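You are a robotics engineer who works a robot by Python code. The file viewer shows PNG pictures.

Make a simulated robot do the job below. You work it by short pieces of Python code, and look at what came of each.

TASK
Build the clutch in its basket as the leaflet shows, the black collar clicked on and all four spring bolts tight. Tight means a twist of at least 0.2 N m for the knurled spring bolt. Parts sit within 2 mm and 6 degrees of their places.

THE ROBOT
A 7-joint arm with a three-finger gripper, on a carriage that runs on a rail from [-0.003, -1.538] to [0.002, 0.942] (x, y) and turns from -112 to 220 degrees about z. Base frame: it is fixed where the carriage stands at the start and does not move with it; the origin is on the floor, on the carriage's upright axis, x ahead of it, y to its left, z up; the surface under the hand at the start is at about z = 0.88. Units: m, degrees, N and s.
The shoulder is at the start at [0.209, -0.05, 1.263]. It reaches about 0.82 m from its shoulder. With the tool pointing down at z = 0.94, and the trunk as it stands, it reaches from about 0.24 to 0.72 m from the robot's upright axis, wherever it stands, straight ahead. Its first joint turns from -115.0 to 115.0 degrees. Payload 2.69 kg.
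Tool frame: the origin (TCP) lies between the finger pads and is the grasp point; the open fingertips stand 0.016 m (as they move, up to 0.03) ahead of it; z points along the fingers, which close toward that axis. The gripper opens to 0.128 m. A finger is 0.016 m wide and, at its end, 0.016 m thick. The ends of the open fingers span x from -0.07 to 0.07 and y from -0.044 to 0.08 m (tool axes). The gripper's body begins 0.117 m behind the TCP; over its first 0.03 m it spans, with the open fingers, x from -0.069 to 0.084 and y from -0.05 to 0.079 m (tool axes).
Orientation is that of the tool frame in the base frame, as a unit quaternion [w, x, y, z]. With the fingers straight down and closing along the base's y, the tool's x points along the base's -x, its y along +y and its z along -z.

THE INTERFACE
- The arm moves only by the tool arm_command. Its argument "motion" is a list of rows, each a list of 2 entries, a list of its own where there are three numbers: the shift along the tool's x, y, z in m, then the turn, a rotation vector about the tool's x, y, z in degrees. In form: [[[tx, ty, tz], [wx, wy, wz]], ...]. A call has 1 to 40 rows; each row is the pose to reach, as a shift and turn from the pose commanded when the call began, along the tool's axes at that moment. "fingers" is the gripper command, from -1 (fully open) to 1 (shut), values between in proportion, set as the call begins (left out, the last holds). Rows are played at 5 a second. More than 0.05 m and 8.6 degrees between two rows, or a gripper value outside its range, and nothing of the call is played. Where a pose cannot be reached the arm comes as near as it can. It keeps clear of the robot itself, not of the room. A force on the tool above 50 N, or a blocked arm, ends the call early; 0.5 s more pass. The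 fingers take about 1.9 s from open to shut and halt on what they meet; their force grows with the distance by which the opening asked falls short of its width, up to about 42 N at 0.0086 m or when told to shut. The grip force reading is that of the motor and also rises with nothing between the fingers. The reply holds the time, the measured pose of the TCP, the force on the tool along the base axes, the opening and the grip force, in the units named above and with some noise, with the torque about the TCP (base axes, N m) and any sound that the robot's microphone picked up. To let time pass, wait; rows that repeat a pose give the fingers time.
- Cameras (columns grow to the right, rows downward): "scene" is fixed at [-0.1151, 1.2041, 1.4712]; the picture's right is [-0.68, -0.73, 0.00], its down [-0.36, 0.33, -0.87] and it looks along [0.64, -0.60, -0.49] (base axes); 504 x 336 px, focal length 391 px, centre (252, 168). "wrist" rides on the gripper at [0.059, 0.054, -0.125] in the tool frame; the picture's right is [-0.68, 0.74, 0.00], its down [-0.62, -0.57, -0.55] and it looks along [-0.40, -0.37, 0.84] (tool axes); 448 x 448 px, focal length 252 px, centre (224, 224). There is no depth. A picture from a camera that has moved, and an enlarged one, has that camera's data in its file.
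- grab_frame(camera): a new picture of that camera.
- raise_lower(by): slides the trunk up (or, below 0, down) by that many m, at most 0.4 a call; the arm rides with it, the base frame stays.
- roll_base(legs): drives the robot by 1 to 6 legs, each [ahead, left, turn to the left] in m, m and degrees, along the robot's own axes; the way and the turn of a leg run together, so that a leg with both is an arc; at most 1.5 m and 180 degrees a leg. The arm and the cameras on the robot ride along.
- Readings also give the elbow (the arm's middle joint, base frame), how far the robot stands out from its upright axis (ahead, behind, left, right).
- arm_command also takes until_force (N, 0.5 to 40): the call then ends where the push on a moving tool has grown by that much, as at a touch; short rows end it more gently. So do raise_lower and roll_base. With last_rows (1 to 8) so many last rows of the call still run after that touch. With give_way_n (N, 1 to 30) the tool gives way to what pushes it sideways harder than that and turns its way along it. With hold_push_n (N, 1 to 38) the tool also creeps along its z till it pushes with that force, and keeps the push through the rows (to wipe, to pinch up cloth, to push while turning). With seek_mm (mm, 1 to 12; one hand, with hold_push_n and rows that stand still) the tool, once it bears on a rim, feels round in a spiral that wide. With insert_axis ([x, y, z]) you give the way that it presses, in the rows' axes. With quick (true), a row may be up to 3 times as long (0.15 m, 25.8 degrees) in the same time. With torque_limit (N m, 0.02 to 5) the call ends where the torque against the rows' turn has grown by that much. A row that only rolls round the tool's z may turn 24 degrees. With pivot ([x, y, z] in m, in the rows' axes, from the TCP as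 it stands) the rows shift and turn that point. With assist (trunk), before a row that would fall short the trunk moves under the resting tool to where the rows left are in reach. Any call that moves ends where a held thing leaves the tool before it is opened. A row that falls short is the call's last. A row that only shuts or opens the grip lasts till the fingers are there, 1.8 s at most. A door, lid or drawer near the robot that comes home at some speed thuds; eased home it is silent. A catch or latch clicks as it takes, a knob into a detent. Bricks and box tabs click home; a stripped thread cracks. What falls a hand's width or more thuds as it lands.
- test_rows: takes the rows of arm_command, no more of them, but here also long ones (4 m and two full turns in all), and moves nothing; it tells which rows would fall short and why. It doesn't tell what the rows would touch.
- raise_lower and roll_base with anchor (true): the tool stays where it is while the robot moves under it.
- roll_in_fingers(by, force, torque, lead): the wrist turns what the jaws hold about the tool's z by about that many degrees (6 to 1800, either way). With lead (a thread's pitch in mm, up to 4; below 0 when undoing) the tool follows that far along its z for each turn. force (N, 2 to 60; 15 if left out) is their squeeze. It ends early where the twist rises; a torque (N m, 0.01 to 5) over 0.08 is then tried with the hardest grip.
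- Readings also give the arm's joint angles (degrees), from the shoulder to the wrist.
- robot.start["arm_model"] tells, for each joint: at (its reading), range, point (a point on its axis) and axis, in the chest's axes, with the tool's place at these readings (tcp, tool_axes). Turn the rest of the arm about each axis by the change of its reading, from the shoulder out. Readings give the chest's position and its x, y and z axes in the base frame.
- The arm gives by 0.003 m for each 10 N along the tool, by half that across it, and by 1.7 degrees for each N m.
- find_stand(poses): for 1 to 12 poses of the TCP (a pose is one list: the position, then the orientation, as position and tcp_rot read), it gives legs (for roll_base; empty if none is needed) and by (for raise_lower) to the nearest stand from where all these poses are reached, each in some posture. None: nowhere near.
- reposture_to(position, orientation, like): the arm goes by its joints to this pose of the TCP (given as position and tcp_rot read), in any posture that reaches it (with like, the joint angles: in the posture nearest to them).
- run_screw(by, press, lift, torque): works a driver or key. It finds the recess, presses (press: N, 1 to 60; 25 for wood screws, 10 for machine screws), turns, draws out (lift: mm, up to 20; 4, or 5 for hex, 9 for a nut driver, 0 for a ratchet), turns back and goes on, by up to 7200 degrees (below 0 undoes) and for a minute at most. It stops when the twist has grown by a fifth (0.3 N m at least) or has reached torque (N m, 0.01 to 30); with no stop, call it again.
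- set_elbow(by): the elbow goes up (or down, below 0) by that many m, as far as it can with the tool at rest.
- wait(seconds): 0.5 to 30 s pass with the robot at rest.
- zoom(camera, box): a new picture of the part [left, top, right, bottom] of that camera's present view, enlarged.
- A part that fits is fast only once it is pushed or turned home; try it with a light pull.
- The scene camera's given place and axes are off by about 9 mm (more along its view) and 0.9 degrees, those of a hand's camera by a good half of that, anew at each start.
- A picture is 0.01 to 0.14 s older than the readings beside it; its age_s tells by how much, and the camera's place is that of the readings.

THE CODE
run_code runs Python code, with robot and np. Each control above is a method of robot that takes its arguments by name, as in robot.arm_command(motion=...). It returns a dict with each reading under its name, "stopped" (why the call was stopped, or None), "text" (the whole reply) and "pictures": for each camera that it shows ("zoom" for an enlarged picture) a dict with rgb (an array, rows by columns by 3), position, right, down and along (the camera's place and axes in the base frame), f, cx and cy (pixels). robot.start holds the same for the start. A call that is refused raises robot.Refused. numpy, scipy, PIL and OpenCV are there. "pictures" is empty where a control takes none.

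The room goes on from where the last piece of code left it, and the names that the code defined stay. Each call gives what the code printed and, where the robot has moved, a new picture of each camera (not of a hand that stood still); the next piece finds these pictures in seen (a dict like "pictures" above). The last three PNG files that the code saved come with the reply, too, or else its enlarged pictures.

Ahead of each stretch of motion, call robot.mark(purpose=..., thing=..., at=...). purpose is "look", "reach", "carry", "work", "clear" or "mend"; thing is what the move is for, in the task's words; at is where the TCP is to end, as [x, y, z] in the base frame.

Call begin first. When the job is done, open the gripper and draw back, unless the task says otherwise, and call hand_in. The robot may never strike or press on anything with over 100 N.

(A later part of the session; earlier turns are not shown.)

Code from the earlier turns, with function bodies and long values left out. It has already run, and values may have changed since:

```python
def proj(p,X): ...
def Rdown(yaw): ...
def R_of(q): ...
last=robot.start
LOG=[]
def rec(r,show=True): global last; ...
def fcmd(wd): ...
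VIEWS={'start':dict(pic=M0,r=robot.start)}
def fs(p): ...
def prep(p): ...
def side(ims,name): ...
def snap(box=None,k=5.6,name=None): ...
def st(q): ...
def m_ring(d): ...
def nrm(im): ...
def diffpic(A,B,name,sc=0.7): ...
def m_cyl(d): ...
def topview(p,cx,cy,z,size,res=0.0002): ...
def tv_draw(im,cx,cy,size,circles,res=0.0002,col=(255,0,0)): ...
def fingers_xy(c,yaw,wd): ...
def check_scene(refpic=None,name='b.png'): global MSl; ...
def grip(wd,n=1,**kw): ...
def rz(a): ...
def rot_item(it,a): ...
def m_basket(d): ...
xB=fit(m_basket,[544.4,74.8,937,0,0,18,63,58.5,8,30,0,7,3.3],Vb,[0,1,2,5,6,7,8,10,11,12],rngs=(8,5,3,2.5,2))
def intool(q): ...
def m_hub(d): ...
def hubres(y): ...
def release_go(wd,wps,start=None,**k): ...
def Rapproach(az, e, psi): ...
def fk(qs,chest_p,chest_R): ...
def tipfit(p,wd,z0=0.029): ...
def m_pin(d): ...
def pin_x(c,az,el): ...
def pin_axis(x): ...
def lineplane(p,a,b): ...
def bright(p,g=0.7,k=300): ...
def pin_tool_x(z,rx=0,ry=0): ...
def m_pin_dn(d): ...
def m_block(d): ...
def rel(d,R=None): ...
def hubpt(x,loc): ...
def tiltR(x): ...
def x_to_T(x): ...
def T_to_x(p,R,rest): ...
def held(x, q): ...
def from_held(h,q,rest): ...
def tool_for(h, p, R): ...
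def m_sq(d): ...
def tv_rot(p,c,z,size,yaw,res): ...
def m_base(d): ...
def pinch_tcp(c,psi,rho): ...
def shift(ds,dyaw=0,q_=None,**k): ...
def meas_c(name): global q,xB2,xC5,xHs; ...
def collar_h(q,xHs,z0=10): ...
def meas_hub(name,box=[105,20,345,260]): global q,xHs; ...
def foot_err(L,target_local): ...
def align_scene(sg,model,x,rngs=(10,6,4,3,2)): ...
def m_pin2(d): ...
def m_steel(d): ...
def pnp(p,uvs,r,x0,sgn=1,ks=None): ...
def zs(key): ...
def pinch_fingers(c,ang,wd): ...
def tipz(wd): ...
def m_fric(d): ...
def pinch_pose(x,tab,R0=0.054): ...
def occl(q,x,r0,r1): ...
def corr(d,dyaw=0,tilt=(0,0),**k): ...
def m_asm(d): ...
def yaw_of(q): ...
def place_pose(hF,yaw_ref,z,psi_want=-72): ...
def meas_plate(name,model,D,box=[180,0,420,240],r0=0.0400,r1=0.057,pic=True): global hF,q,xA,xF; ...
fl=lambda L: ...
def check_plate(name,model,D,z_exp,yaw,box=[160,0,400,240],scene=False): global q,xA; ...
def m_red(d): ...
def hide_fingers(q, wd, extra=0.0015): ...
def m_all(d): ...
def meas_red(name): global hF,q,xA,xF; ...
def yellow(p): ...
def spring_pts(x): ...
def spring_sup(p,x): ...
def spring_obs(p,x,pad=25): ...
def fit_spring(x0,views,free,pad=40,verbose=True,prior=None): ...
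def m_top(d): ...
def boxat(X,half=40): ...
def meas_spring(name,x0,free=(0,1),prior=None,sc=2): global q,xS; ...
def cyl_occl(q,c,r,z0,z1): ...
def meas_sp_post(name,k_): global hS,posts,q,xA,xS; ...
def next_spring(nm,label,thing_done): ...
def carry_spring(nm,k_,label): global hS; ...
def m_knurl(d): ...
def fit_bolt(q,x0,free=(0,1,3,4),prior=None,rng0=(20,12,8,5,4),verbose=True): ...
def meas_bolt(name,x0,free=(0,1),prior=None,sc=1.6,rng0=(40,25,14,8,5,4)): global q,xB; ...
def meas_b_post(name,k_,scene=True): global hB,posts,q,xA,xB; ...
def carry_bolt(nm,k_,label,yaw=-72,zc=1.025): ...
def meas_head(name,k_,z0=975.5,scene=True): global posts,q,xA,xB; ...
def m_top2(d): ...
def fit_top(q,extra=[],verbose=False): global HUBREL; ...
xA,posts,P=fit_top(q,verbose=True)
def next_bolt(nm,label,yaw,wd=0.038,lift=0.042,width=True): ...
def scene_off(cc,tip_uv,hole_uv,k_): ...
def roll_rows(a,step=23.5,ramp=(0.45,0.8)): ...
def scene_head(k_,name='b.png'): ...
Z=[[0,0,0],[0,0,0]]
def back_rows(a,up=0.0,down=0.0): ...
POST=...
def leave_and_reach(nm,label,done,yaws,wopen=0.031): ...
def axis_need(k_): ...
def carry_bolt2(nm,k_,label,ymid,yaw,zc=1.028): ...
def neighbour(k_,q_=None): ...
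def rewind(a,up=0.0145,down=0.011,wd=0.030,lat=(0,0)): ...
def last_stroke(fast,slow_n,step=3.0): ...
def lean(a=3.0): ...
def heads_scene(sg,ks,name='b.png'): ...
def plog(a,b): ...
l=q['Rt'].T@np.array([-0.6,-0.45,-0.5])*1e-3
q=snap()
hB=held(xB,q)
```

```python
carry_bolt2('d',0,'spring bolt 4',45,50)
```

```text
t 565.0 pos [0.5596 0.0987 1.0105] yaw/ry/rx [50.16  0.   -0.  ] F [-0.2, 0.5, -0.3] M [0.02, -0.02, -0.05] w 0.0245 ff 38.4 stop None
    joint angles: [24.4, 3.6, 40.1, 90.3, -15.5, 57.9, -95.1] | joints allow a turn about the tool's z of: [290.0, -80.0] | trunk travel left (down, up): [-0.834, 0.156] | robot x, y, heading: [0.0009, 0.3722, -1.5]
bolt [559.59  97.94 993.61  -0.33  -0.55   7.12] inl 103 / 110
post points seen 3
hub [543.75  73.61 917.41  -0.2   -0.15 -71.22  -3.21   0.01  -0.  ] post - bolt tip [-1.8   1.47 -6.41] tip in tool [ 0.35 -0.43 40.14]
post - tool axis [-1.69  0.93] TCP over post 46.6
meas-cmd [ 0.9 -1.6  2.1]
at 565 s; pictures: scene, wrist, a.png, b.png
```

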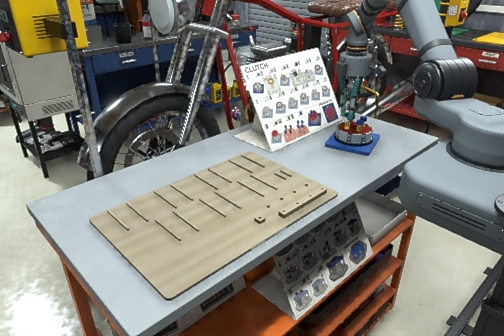

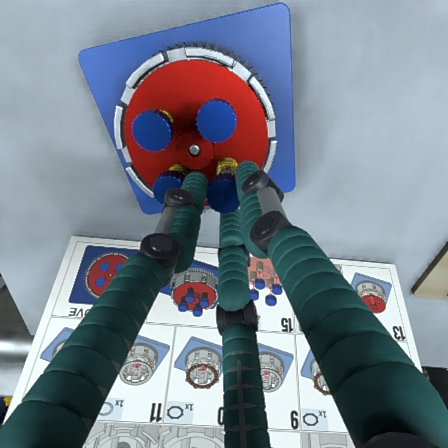

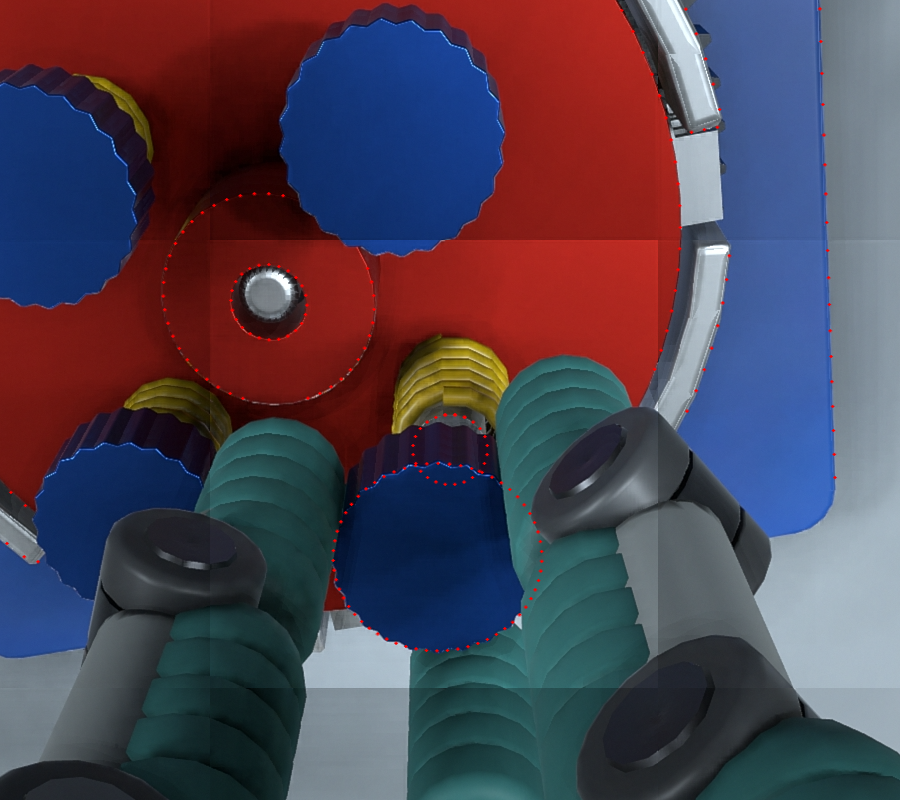

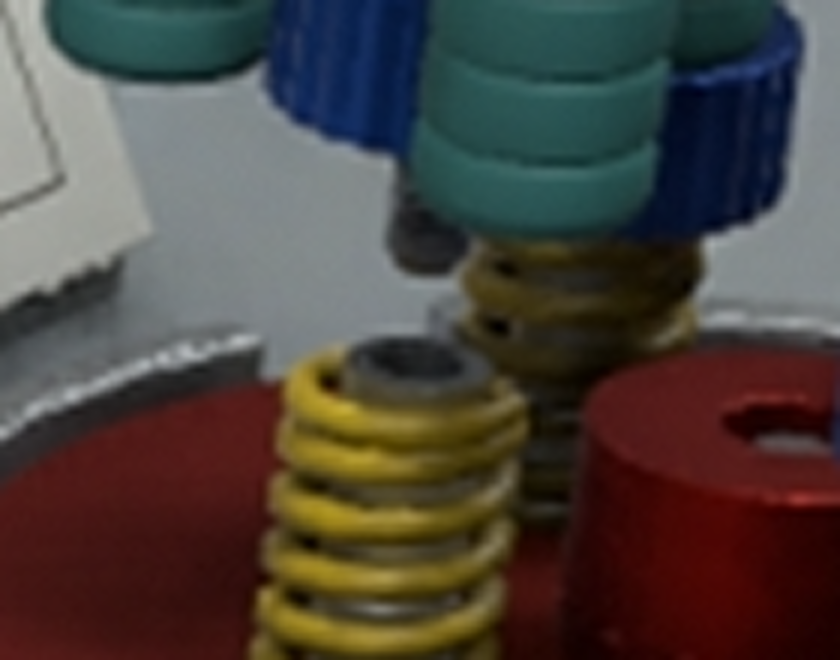

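```python
xs={}
for k_ in (1,2):
    xs[k_]=neighbour(k_); print(xs[k_][:3].round(2), posts[k_].round(2))
d=xs[2][:2]-xs[1][:2]; print('dist',np.linalg.norm(d),'ang',np.degrees(np.arctan2(d[1],d[0]))+135+180)
print([p.round(2) for p in posts])
```

```text
bolt on post 1 top - post [ 0.19 -0.7  12.82] knurl - hub 11.36
[518.31  87.46 977.35] [518.12  88.16 964.53]
bolt on post 2 top - post [ 0.77 -0.66 11.02] knurl - hub 9.68
[530.01  47.61 975.72] [529.24  48.27 964.7 ]
dist 41.52493555939523 ang 241.36874171236332
[array([558.01,  99.27, 964.6 ]), array([518.12,  88.16, 964.53]), array([529.24,  48.27, 964.7 ]), array([569.13,  59.39, 964.77])]
at 565 s; pictures: none, as the robot has not moved
```

```python
shift([(-1.3,1.05,-3.6)],v=0.02,hold=1)
meas_b_post('bde',0); axis_need(0)
for k_ in (1,2):
    xs[k_]=neighbour(k_)
d=xs[1][:2]-xs[2][:2]; d=d/np.linalg.norm(d)*41.41; P0=0.5*(xs[1][:2]+xs[2][:2])+0.5*d+np.array([d[1],-d[0]]); print('post0 from heads',P0.round(2),'fit',posts[0].round(2))
```

```text
t 565.9 pos [0.559  0.0996 1.0055] yaw/ry/rx [50.16  0.26  0.01] F [-0.1, 0.5, -0.4] M [0.01, 0.01, 0.0] w 0.0245 ff 37.6 stop None
    joint angles: [24.3, 3.7, 40.3, 91.0, -15.3, 57.0, -94.7] | joints allow a turn about the tool's z of: [280.0, -80.0] | trunk travel left (down, up): [-0.834, 0.156] | robot x, y, heading: [0.0009, 0.3722, -1.5]
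bolt [558.98  99.14 988.62  -0.15  -0.32   7.12] inl 105 / 111
post points seen 0
hub [543.64  72.96 915.91  -0.19  -0.07 -71.22  -2.88   0.    -0.  ] post - bolt tip [-1.28 -0.38 -2.93] tip in tool [ 0.32 -0.37 40.14]
post - tool axis [-1.19 -0.86] TCP over post 43.1
bolt on post 1 top - post [ 0.3  -0.59 12.73] knurl - hub 10.97
bolt on post 2 top - post [ 0.65 -0.61 10.94] knurl - hub 9.32
post0 from heads [558.05  98.38] fit [557.82  98.7  963.09]
at 566 s; pictures: scene, wrist, a.png, b.png
```

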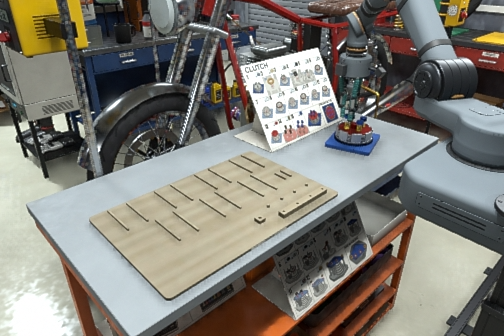

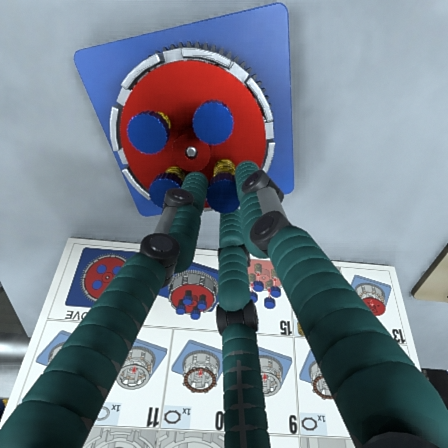

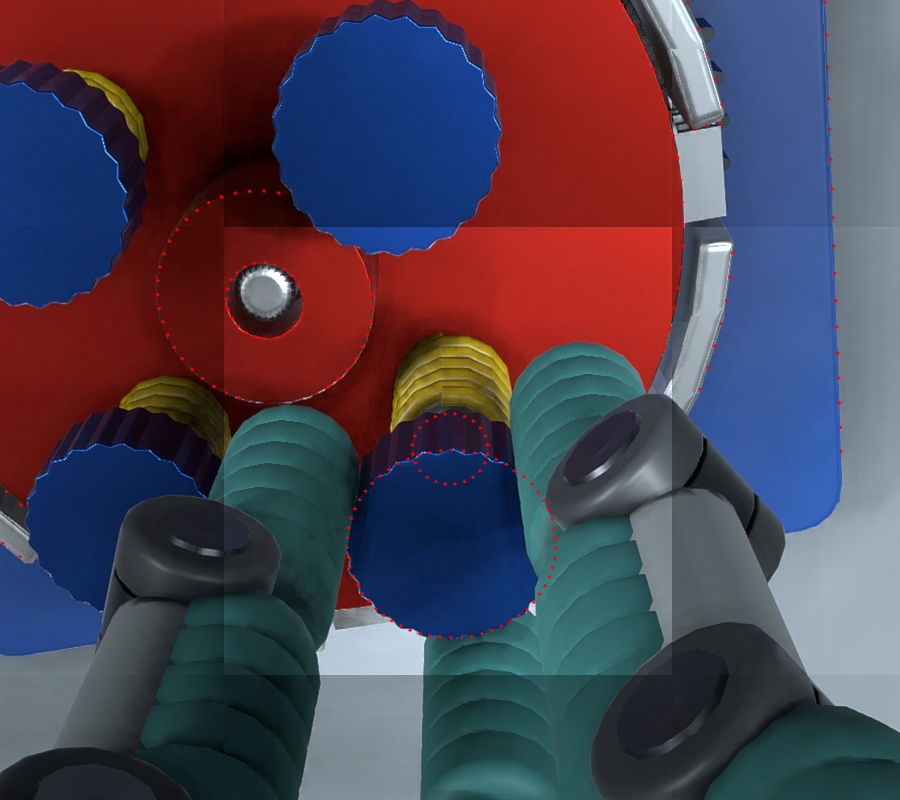

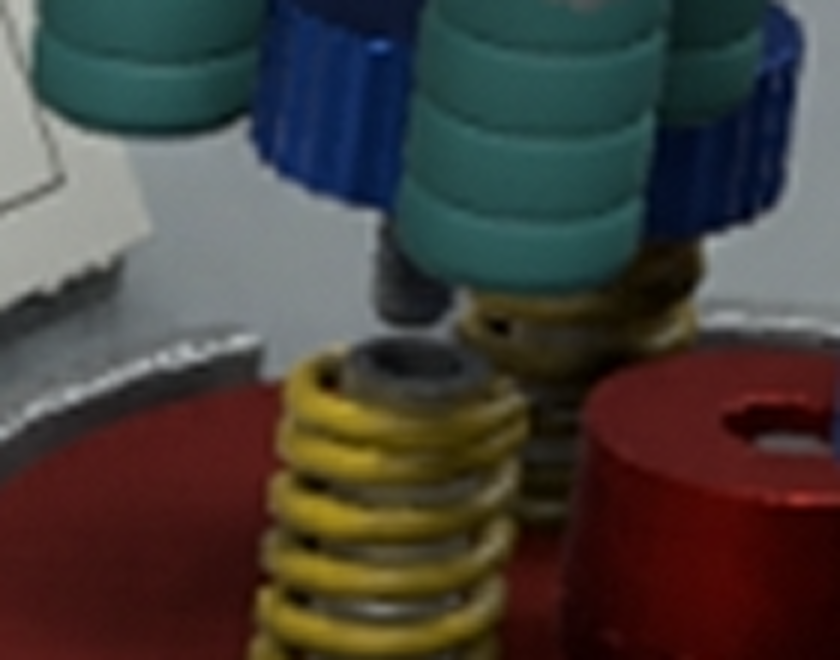

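```python
shift([(-0.85,-0.45,-1.5),(-0.85,-0.45,-14.0)],v=0.014,blend=0.002,until_force=5)
meas_b_post('bdf',0); axis_need(0)
```

```text
t 568.0 pos [0.5589 0.1009 0.9965] yaw/ry/rx [50.05  0.21 -0.1 ] F [-1.8, -2.0, 0.1] M [-0.1, 0.09, -0.02] w 0.0245 ff 37.5 stop stopped in row 7: the force on the tool changed by as much as was asked; the commanded pose now lies on the row's line, as far along as the tool got
    joint angles: [24.1, 3.8, 41.5, 91.5, -14.9, 54.9, -93.9] | joints allow a turn about the tool's z of: [280.0, -80.0] | trunk travel left (down, up): [-0.834, 0.156] | robot x, y, heading: [0.0009, 0.3722, -1.5] | stopped in row 7: the force on the tool changed by as much as was asked; the commanded pose now lies on the row's line, as far along as the tool got
bolt [558.58 100.21 979.1   -0.03   0.11   7.16] inl 103 / 109
post points seen 0
hub [543.84  74.52 917.04  -0.26  -0.15 -71.31  -2.88   0.    -0.  ] post - bolt tip [-0.54  0.1   7.7 ] tip in tool [ 0.26 -0.17 40.14]
post - tool axis [-0.59 -0.22] TCP over post 32.4
at 568 s; pictures: scene, wrist, a.png, b.png
```

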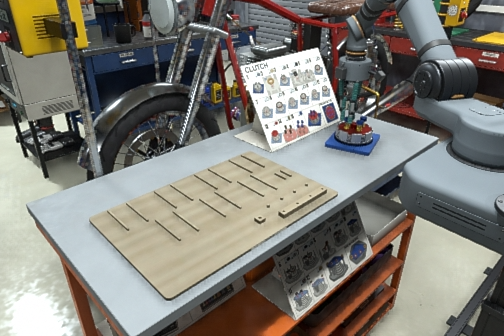

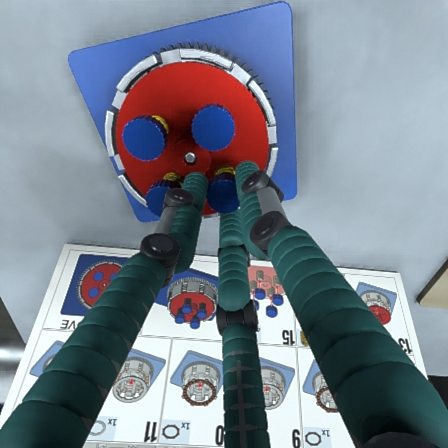

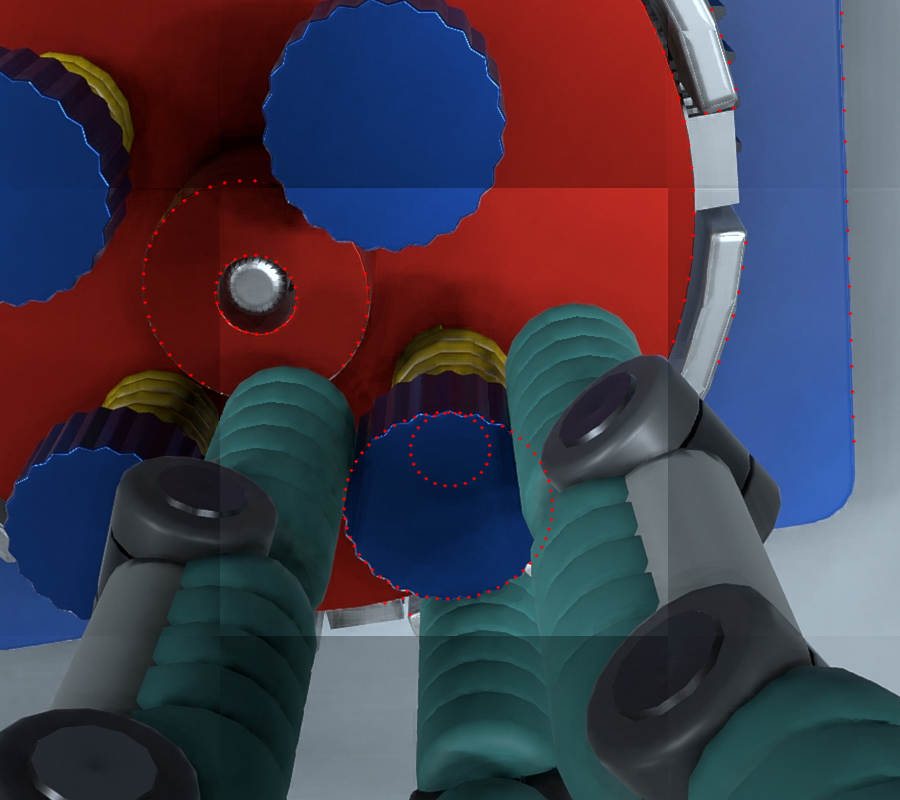

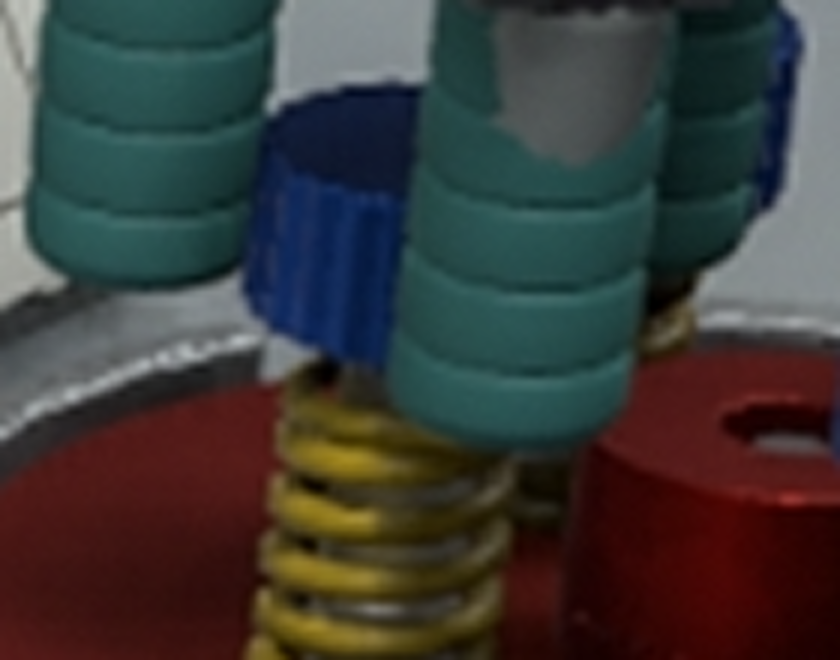

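```python
robot.mark(purpose='work',thing='spring bolt 4',at=(q['pt']+[-0.0005,-0.0004,-0.004]).tolist())
l=q['Rt'].T@np.array([-0.5,-0.45,0])*1e-3
rec(robot.arm_command(motion=[[(l*0.6).tolist(),[0,0,0]]]+[[l.tolist(),[0,0,0]]]*3,hold_push_n=4))
meas_b_post('bdg',0); axis_need(0)
```

```text
t 569.0 pos [0.5588 0.101  0.9964] yaw/ry/rx [50.16  0.16 -0.2 ] F [-0.6, -2.4, 4.6] M [-0.06, 0.07, -0.02] w 0.0245 ff 37.6 stop None
    mean force: [-0.68, -1.37, 4.43] | joint angles: [24.1, 3.8, 41.5, 91.6, -14.8, 54.7, -93.9] | joints allow a turn about the tool's z of: [280.0, -80.0] | trunk travel left (down, up): [-0.834, 0.156] | robot x, y, heading: [0.0009, 0.3722, -1.5]
bolt [558.5  100.27 979.03  -0.17   0.05   7.16] inl 97 / 109
post points seen 0
hub [543.82  74.5  917.14  -0.31  -0.12 -71.31  -2.88   0.    -0.  ] post - bolt tip [-0.48  0.11  7.85] tip in tool [ 0.27 -0.2  40.14]
post - tool axis [-0.51 -0.25] TCP over post 32.3
at 569 s; pictures: scene, wrist, a.png, b.png
```

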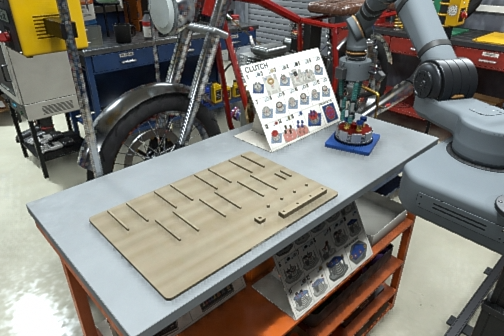

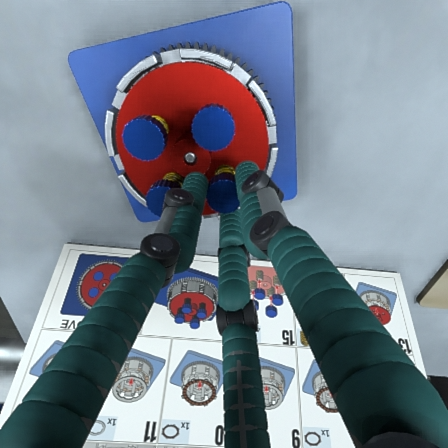

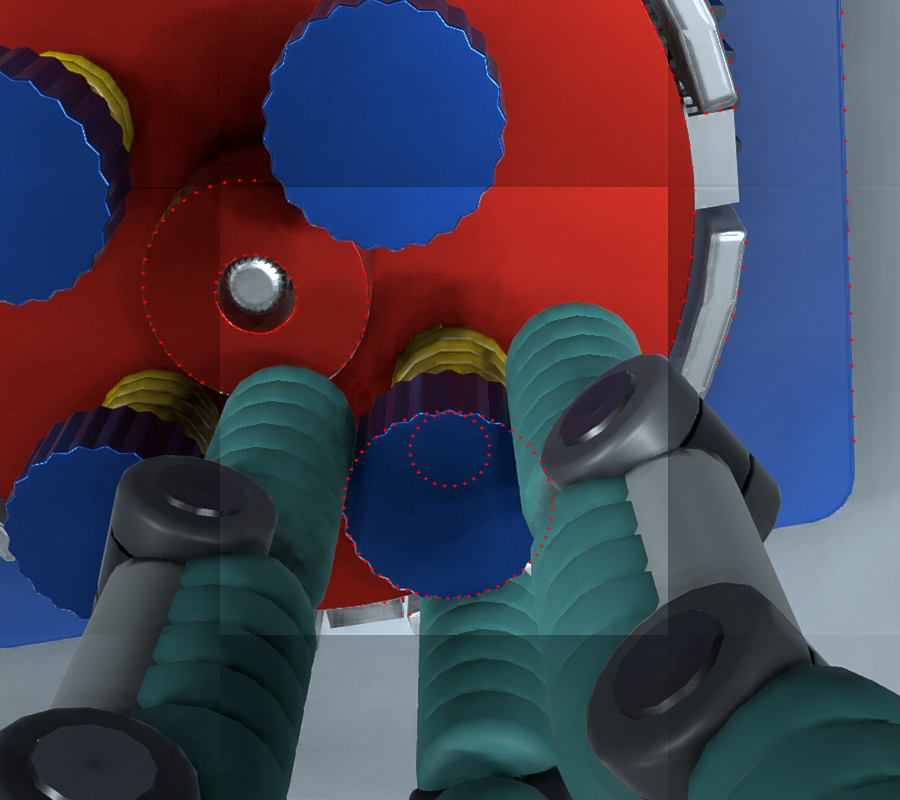

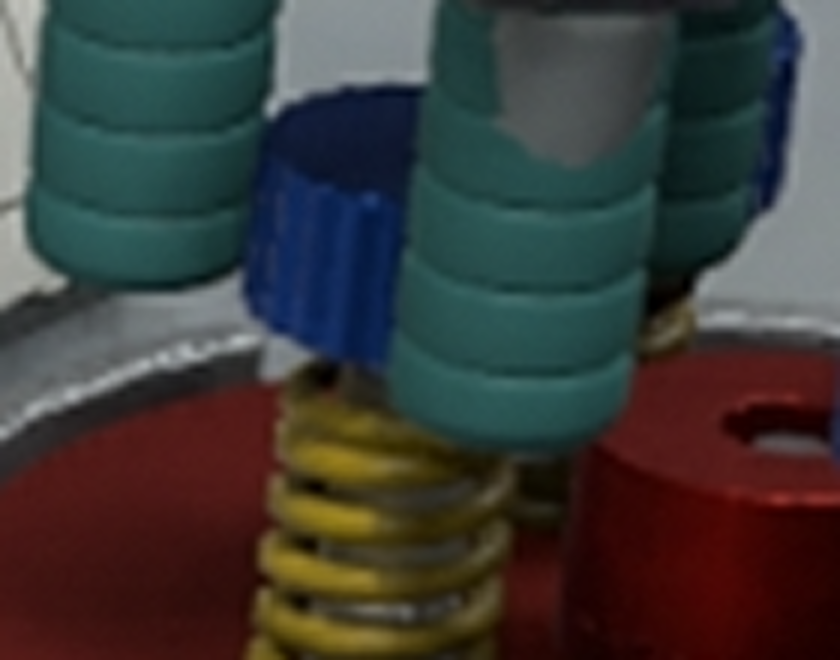

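```python
rec(robot.arm_command(motion=roll_rows(277),hold_push_n=3.5,torque_limit=0.17))
meas_head('bdh',0,978.0)
```

```text
t 572.4 pos [0.5587 0.1013 0.9947] yaw/ry/rx [133.08   0.09  -0.21] F [-1.4, -1.0, 2.3] M [-0.04, -0.05, 0.01] w 0.0245 ff 37.5 stop None
    joint angles: [-9.5, 48.3, 48.8, 76.3, -17.7, 64.2, 169.4] | joints allow a turn about the tool's z of: [10.0, -360.0] | trunk travel left (down, up): [-0.834, 0.156] | robot x, y, heading: [0.0009, 0.3722, -1.5]
post points seen 0
bolt [559.49 100.2  978.36  -0.07  -0.07  15.24] inl 102 / 118
hub [545.31  74.37 916.75   0.09  -0.02 -71.05  -2.88   0.    -0.  ] head top - post top [ 0.03  0.29 14.32] head top - TCP [  0.31  -0.4  -16.92]
at 572 s; pictures: scene, wrist, a.png, b.png
```

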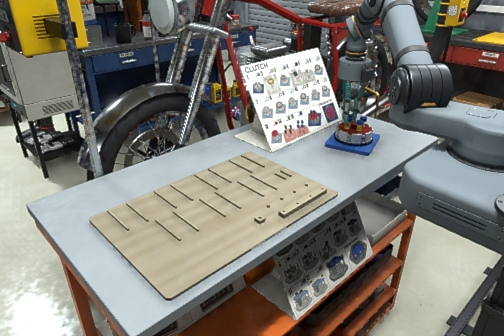

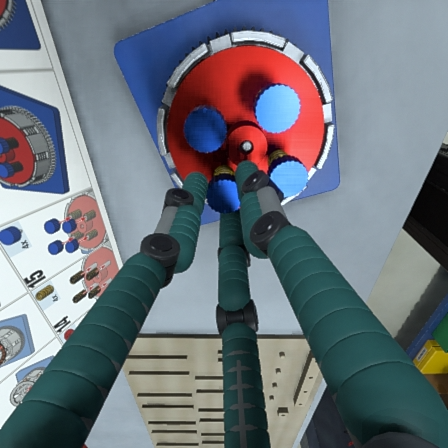

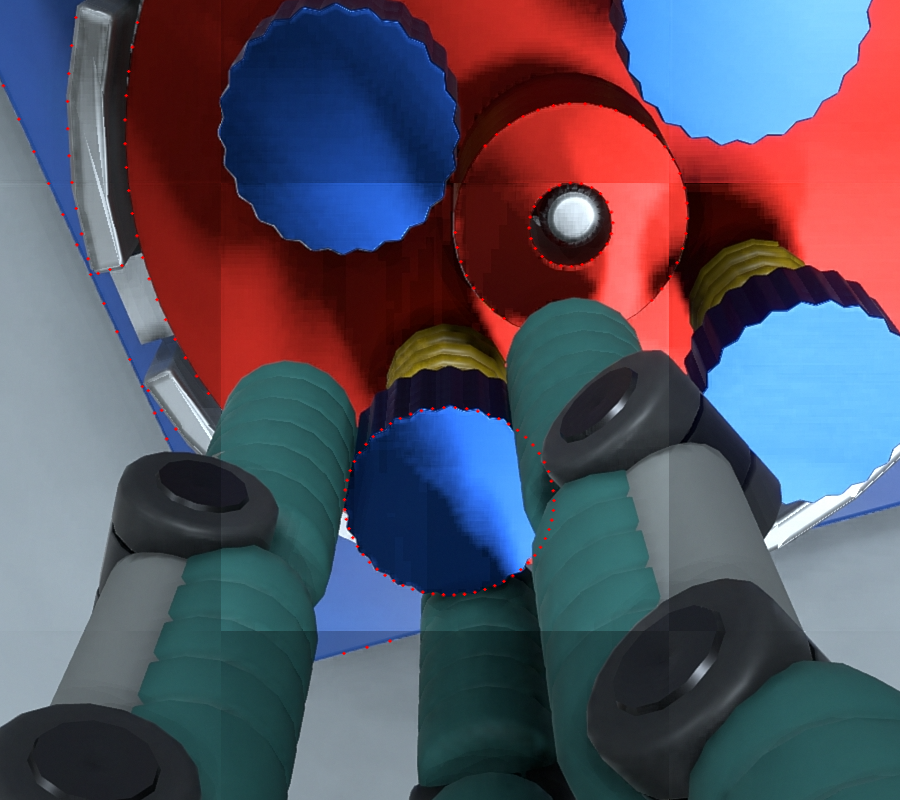

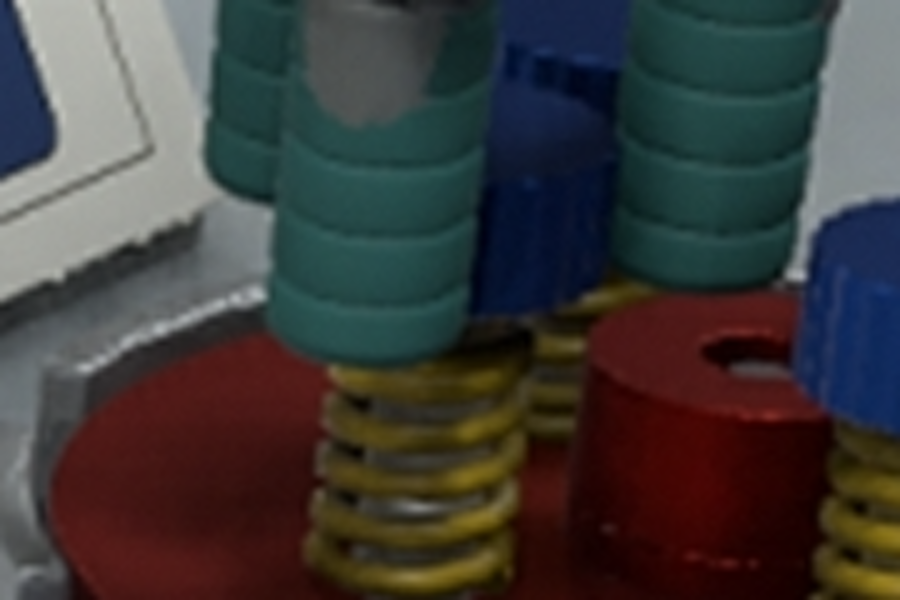

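```python
rewind(278,up=0.0145,down=0.0135,lat=(0.2,-0.25))
meas_head('bdi',0,977.8)
```

```text
t 576.7 pos [0.5579 0.1006 0.9948] yaw/ry/rx [51.18  0.21 -0.1 ] F [0.3, -0.6, -0.5] M [0.02, 0.0, -0.05] w 0.0305 ff 0.1 stop None
    joint angles: [25.8, 1.6, 41.5, 92.0, -14.8, 54.5, -94.2] | joints allow a turn about the tool's z of: [280.0, -80.0] | trunk travel left (down, up): [-0.834, 0.156] | robot x, y, heading: [0.0009, 0.3722, -1.5]
post points seen 0
bolt [558.12  99.88 978.58  -0.12  -0.02  15.06] inl 144 / 174
hub [543.81  74.41 915.95  -0.2   -0.11 -71.23  -2.88   0.    -0.  ] head top - post top [ 0.16 -0.29 15.45] head top - TCP [  0.3   -0.52 -15.66]
at 577 s; pictures: scene, wrist, a.png, b.png
```

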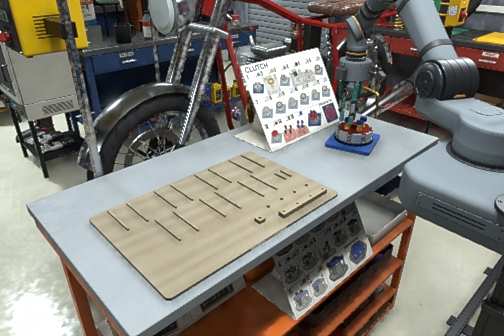

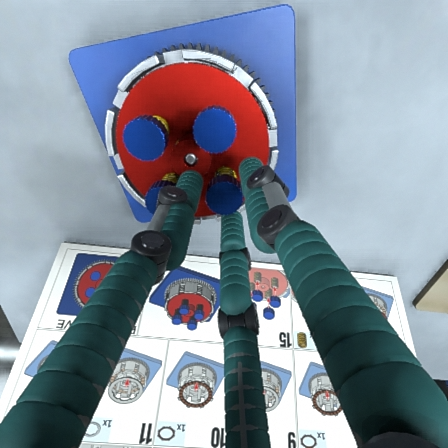

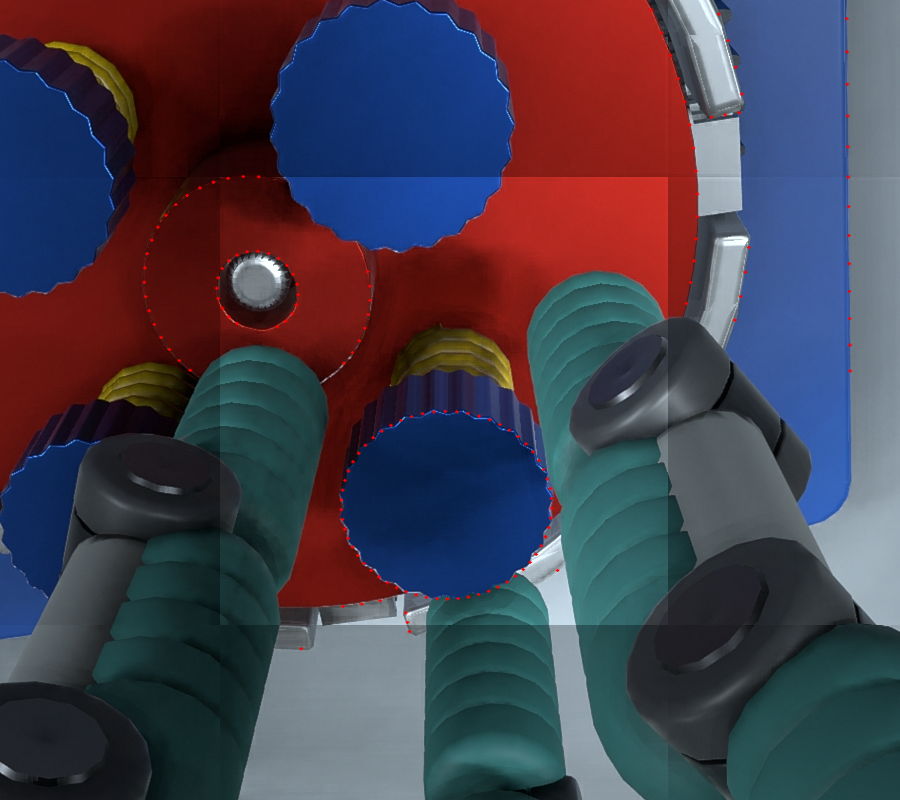

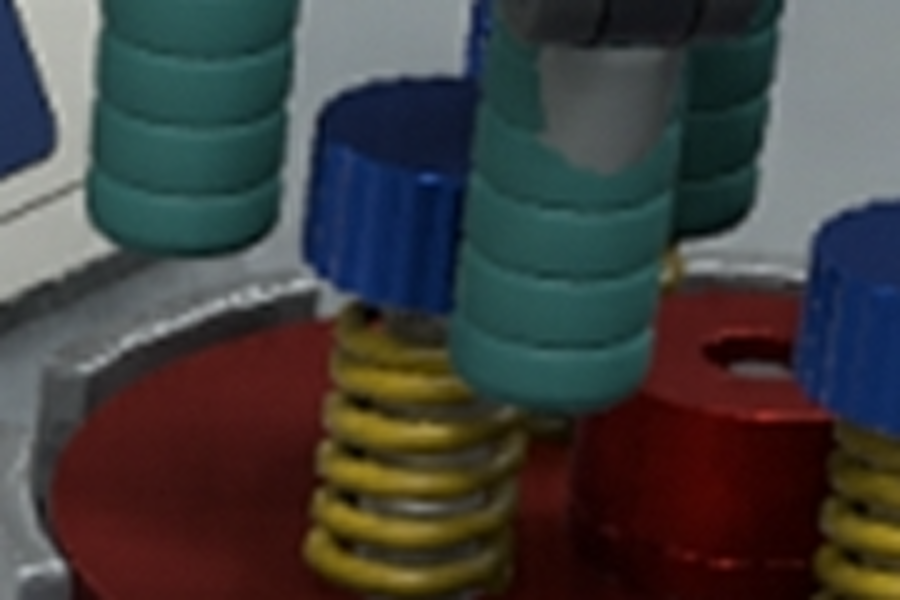

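```python
from PIL import Image
def pair(names,k_,out='b.png',box=(-45,-45,35,30),sc=6):
    ims=[]
    for n in names:
        sg=VIEWS[n]; c=proj(sg,POST[k_][None]*1e-3)[0]
        im=Image.fromarray(np.asarray(sg['rgb']).astype(np.uint8))
        b=[c[0]+box[0],c[1]+box[1],c[0]+box[2],c[1]+box[3]]
        im=im.transform((int((box[2]-box[0])*sc),int((box[3]-box[1])*sc)),Image.EXTENT,b,Image.BICUBIC)
        a=np.asarray(im).astype(float); a=255*(a/255)**0.7
        a[::30,::4]=[255,0,0]
        ims.append(a.astype(np.uint8))
    Image.fromarray(np.hstack(ims)).save(out)
pair(['bdgs','bdhs','bdis'],0)
sg=VIEWS['bdis']; print(np.linalg.norm(proj(sg,np.array([POST[0]*1e-3+[0,0,0.001]]))-proj(sg,np.array([POST[0]*1e-3]))))
```

```text
2.2919653277796024
at 577 s; pictures: b.png
```

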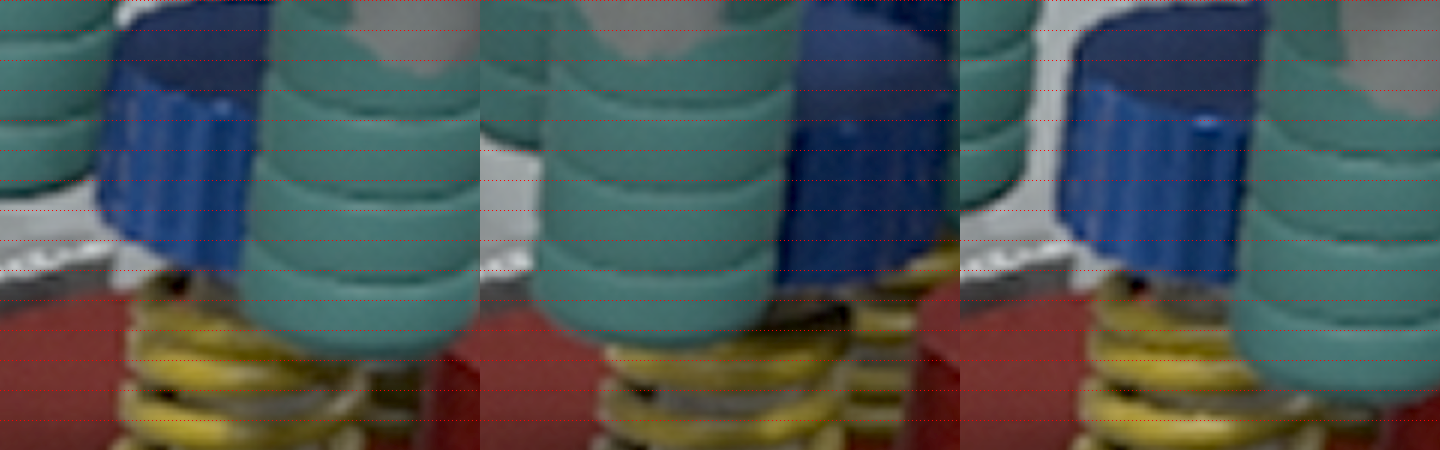

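```python
r=rec(robot.arm_command(motion=[Z]+roll_rows(278),fingers=fcmd(0.017),hold_push_n=3,torque_limit=0.18))
meas_head('bdj',0,977.2)
```

```text
t 581.2 pos [0.5576 0.1    0.9939] yaw/ry/rx [132.82   0.09  -0.21] F [1.6, 0.1, 2.4] M [-0.11, -0.12, 0.04] w 0.0246 ff 31.0 stop None
    joint angles: [-8.5, 47.2, 48.4, 77.4, -17.3, 63.2, 170.1] | joints allow a turn about the tool's z of: [10.0, -360.0] | trunk travel left (down, up): [-0.834, 0.156] | robot x, y, heading: [0.0009, 0.3722, -1.5]
post points seen 0
bolt [558.23  99.57 977.32   0.19   0.12   6.96] inl 93 / 119
hub [544.12  73.78 916.41   0.19   0.07 -71.08  -2.88   0.    -0.  ] head top - post top [-0.13  0.33 13.61] head top - TCP [  0.43  -0.17 -16.2 ]
at 581 s; pictures: scene, wrist, a.png, b.png
```

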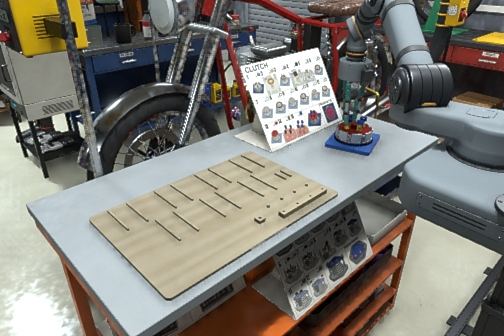

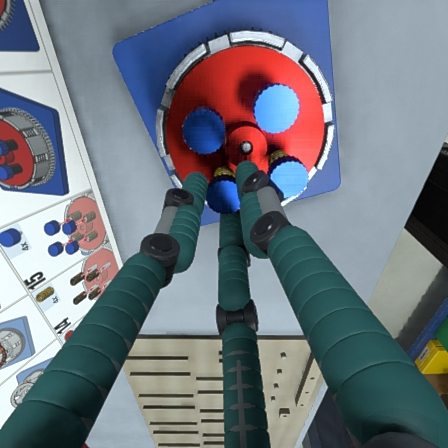

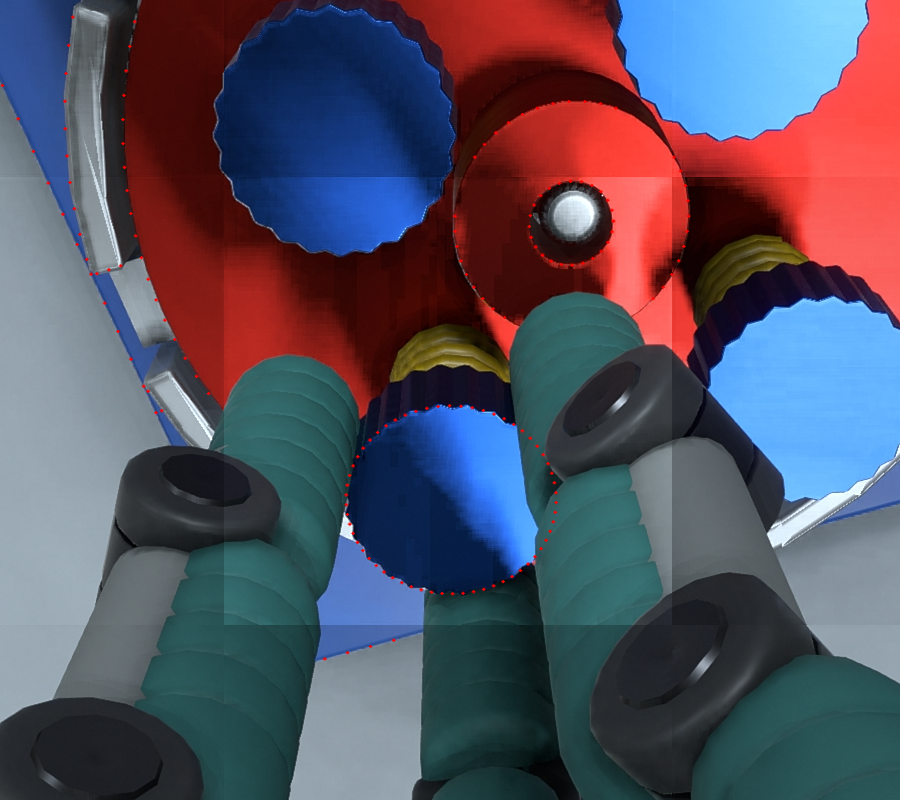

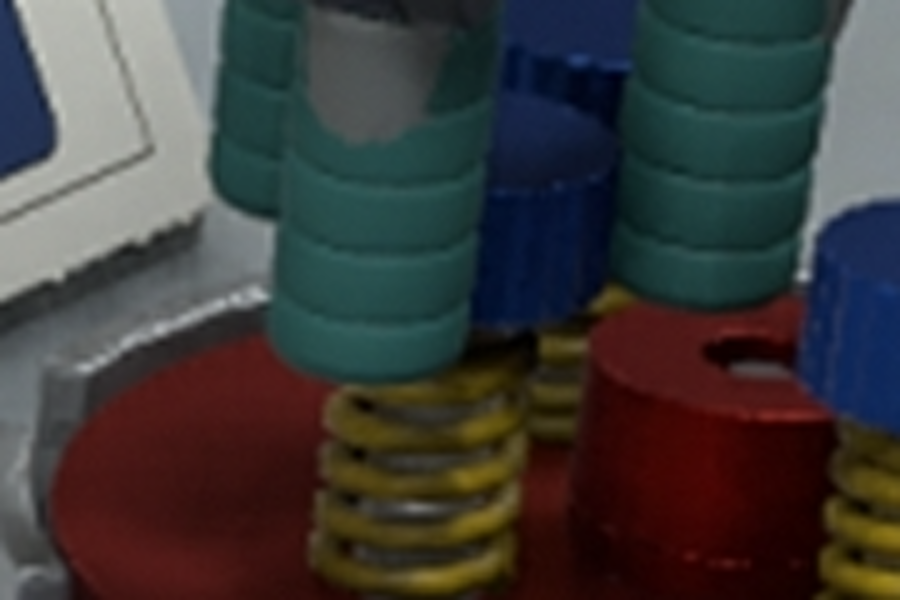

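```python
rewind(278,up=0.0155,down=0.0135,lat=(0.4,-0.1))
meas_head('bdk',0,977.0,scene=False)
e=xB[:2]-q['pt'][:2]*1e3
if np.linalg.norm(e)<1.5 and last['stopped'] is None:
    l=q['Rt'].T@np.array([0.5*e[0],0.5*e[1],0])*1e-3
    rows=[[l.tolist(),[0,0,0]]]+[[l.tolist(),r_[1]] for r_ in roll_rows(278)]
    r=rec(robot.arm_command(motion=rows,fingers=fcmd(0.017),hold_push_n=3,torque_limit=0.18))
    meas_head('bdl',0,976.3)
```

```text
t 585.5 pos [0.5571 0.0992 0.9952] yaw/ry/rx [51.18 -0.05 -0.1 ] F [-0.6, -0.3, 0.8] M [0.01, 0.02, 0.0] w 0.0294 ff 0.0 stop None
    joint angles: [27.0, 0.1, 41.2, 92.4, -14.5, 54.2, -94.0] | joints allow a turn about the tool's z of: [280.0, -80.0] | trunk travel left (down, up): [-0.834, 0.156] | robot x, y, heading: [0.0009, 0.3722, -1.5]
post points seen 0
bolt [557.72  98.57 977.87  -0.06  -0.04   6.72] inl 139 / 169
hub [543.48  72.97 916.38  -0.29  -0.08 -71.3   -2.88   0.    -0.  ] head top - post top [ 0.03 -0.2  14.35] head top - TCP [  0.61  -0.32 -17.61]
t 589.7 pos [0.5574 0.1003 0.9939] yaw/ry/rx [133.23  -0.16  -0.2 ] F [1.2, -2.1, 2.0] M [-0.08, -0.03, -0.03] w 0.0249 ff 32.3 stop None
    joint angles: [-7.8, 46.4, 47.9, 78.5, -17.0, 62.5, 169.9] | joints allow a turn about the tool's z of: [10.0, -360.0] | trunk travel left (down, up): [-0.834, 0.156] | robot x, y, heading: [0.0009, 0.3722, -1.5]
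post points seen 0
bolt [558.24 100.07 977.41   0.06   0.1   13.86] inl 86 / 116
hub [544.28  74.45 916.44   0.1   -0.06 -71.31  -2.88   0.    -0.  ] head top - post top [-0.27  0.14 13.67] head top - TCP [  0.51  -0.51 -16.91]
at 590 s; pictures: scene, wrist, a.png, b.png
```

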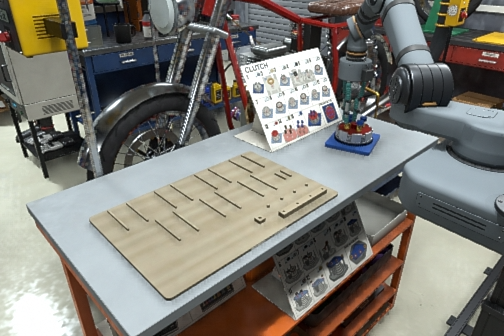

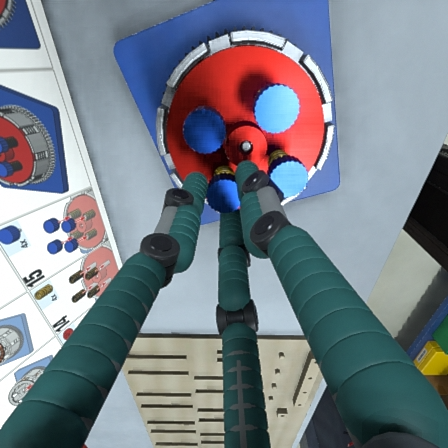

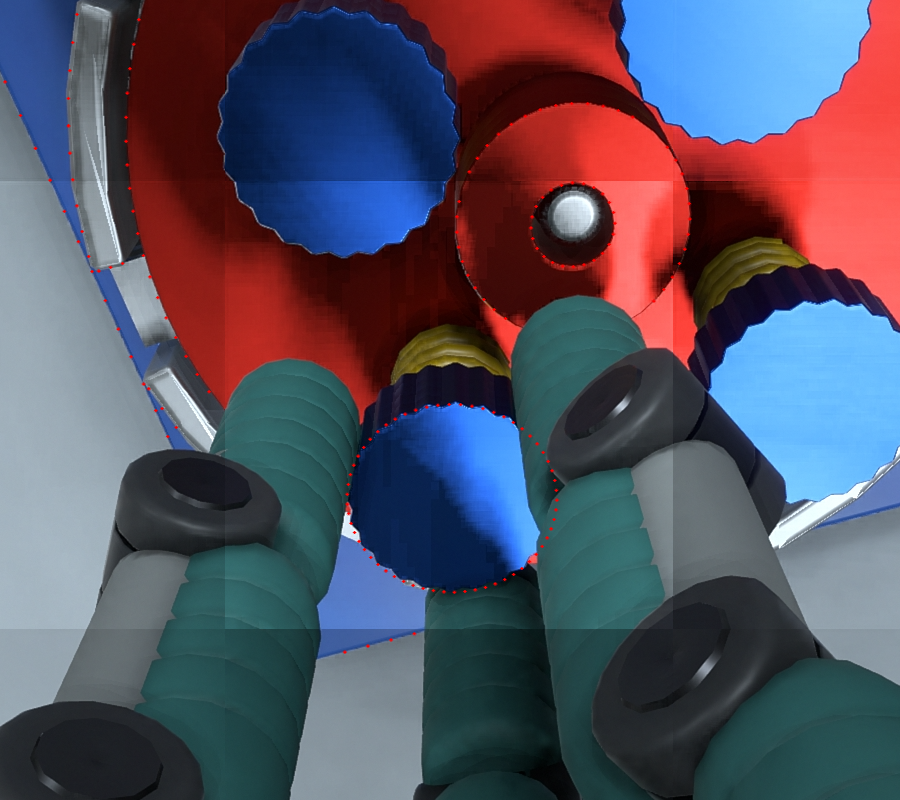

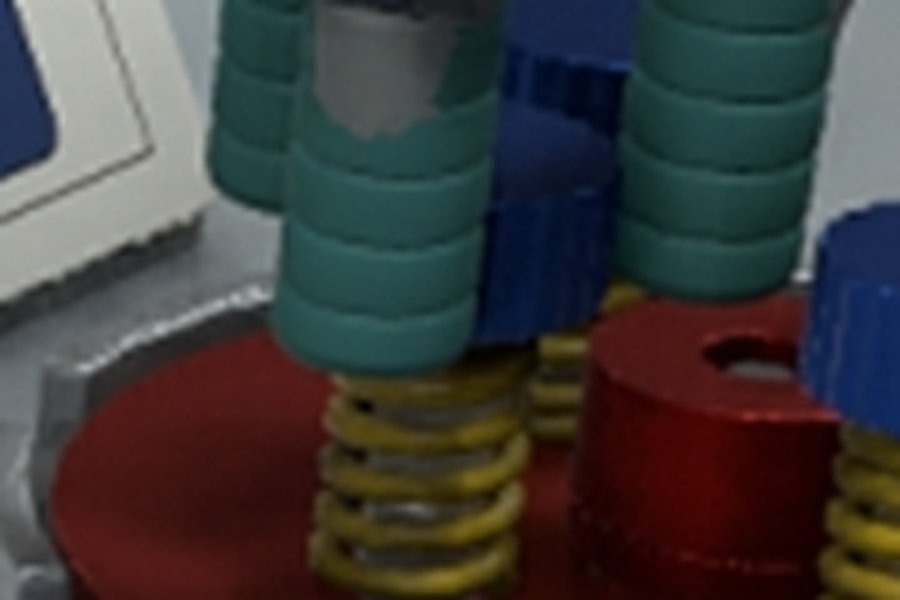

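```python
rewind(278,up=0.0150,down=0.0135,lat=(0.4,-0.3))
meas_head('bdm',0,976.0)
pair(['bdis','bdms'],0,out='c.png',box=(-50,-50,50,30),sc=6)
pair(['bdhs','bdjs','bdls'],0,out='b.png')
```

```text
t 594.0 pos [0.5591 0.1003 0.9951] yaw/ry/rx [51.18  0.05 -0.15] F [-0.1, 0.0, -0.7] M [0.01, 0.01, 0.04] w 0.0297 ff 0.0 stop None
    joint angles: [27.6, -0.9, 41.3, 92.1, -14.5, 54.3, -93.8] | joints allow a turn about the tool's z of: [280.0, -80.0] | trunk travel left (down, up): [-0.834, 0.156] | robot x, y, heading: [0.0009, 0.3722, -1.5]
post points seen 0
bolt [557.78 100.07 977.08  -0.19  -0.05  13.84] inl 153 / 188
hub [543.63  74.41 916.42  -0.25  -0.14 -71.27  -2.88   0.    -0.  ] head top - post top [-0.01 -0.12 13.49] head top - TCP [ -0.51  -0.03 -18.12]
at 594 s; pictures: scene, wrist, a.png, c.png, b.png
```

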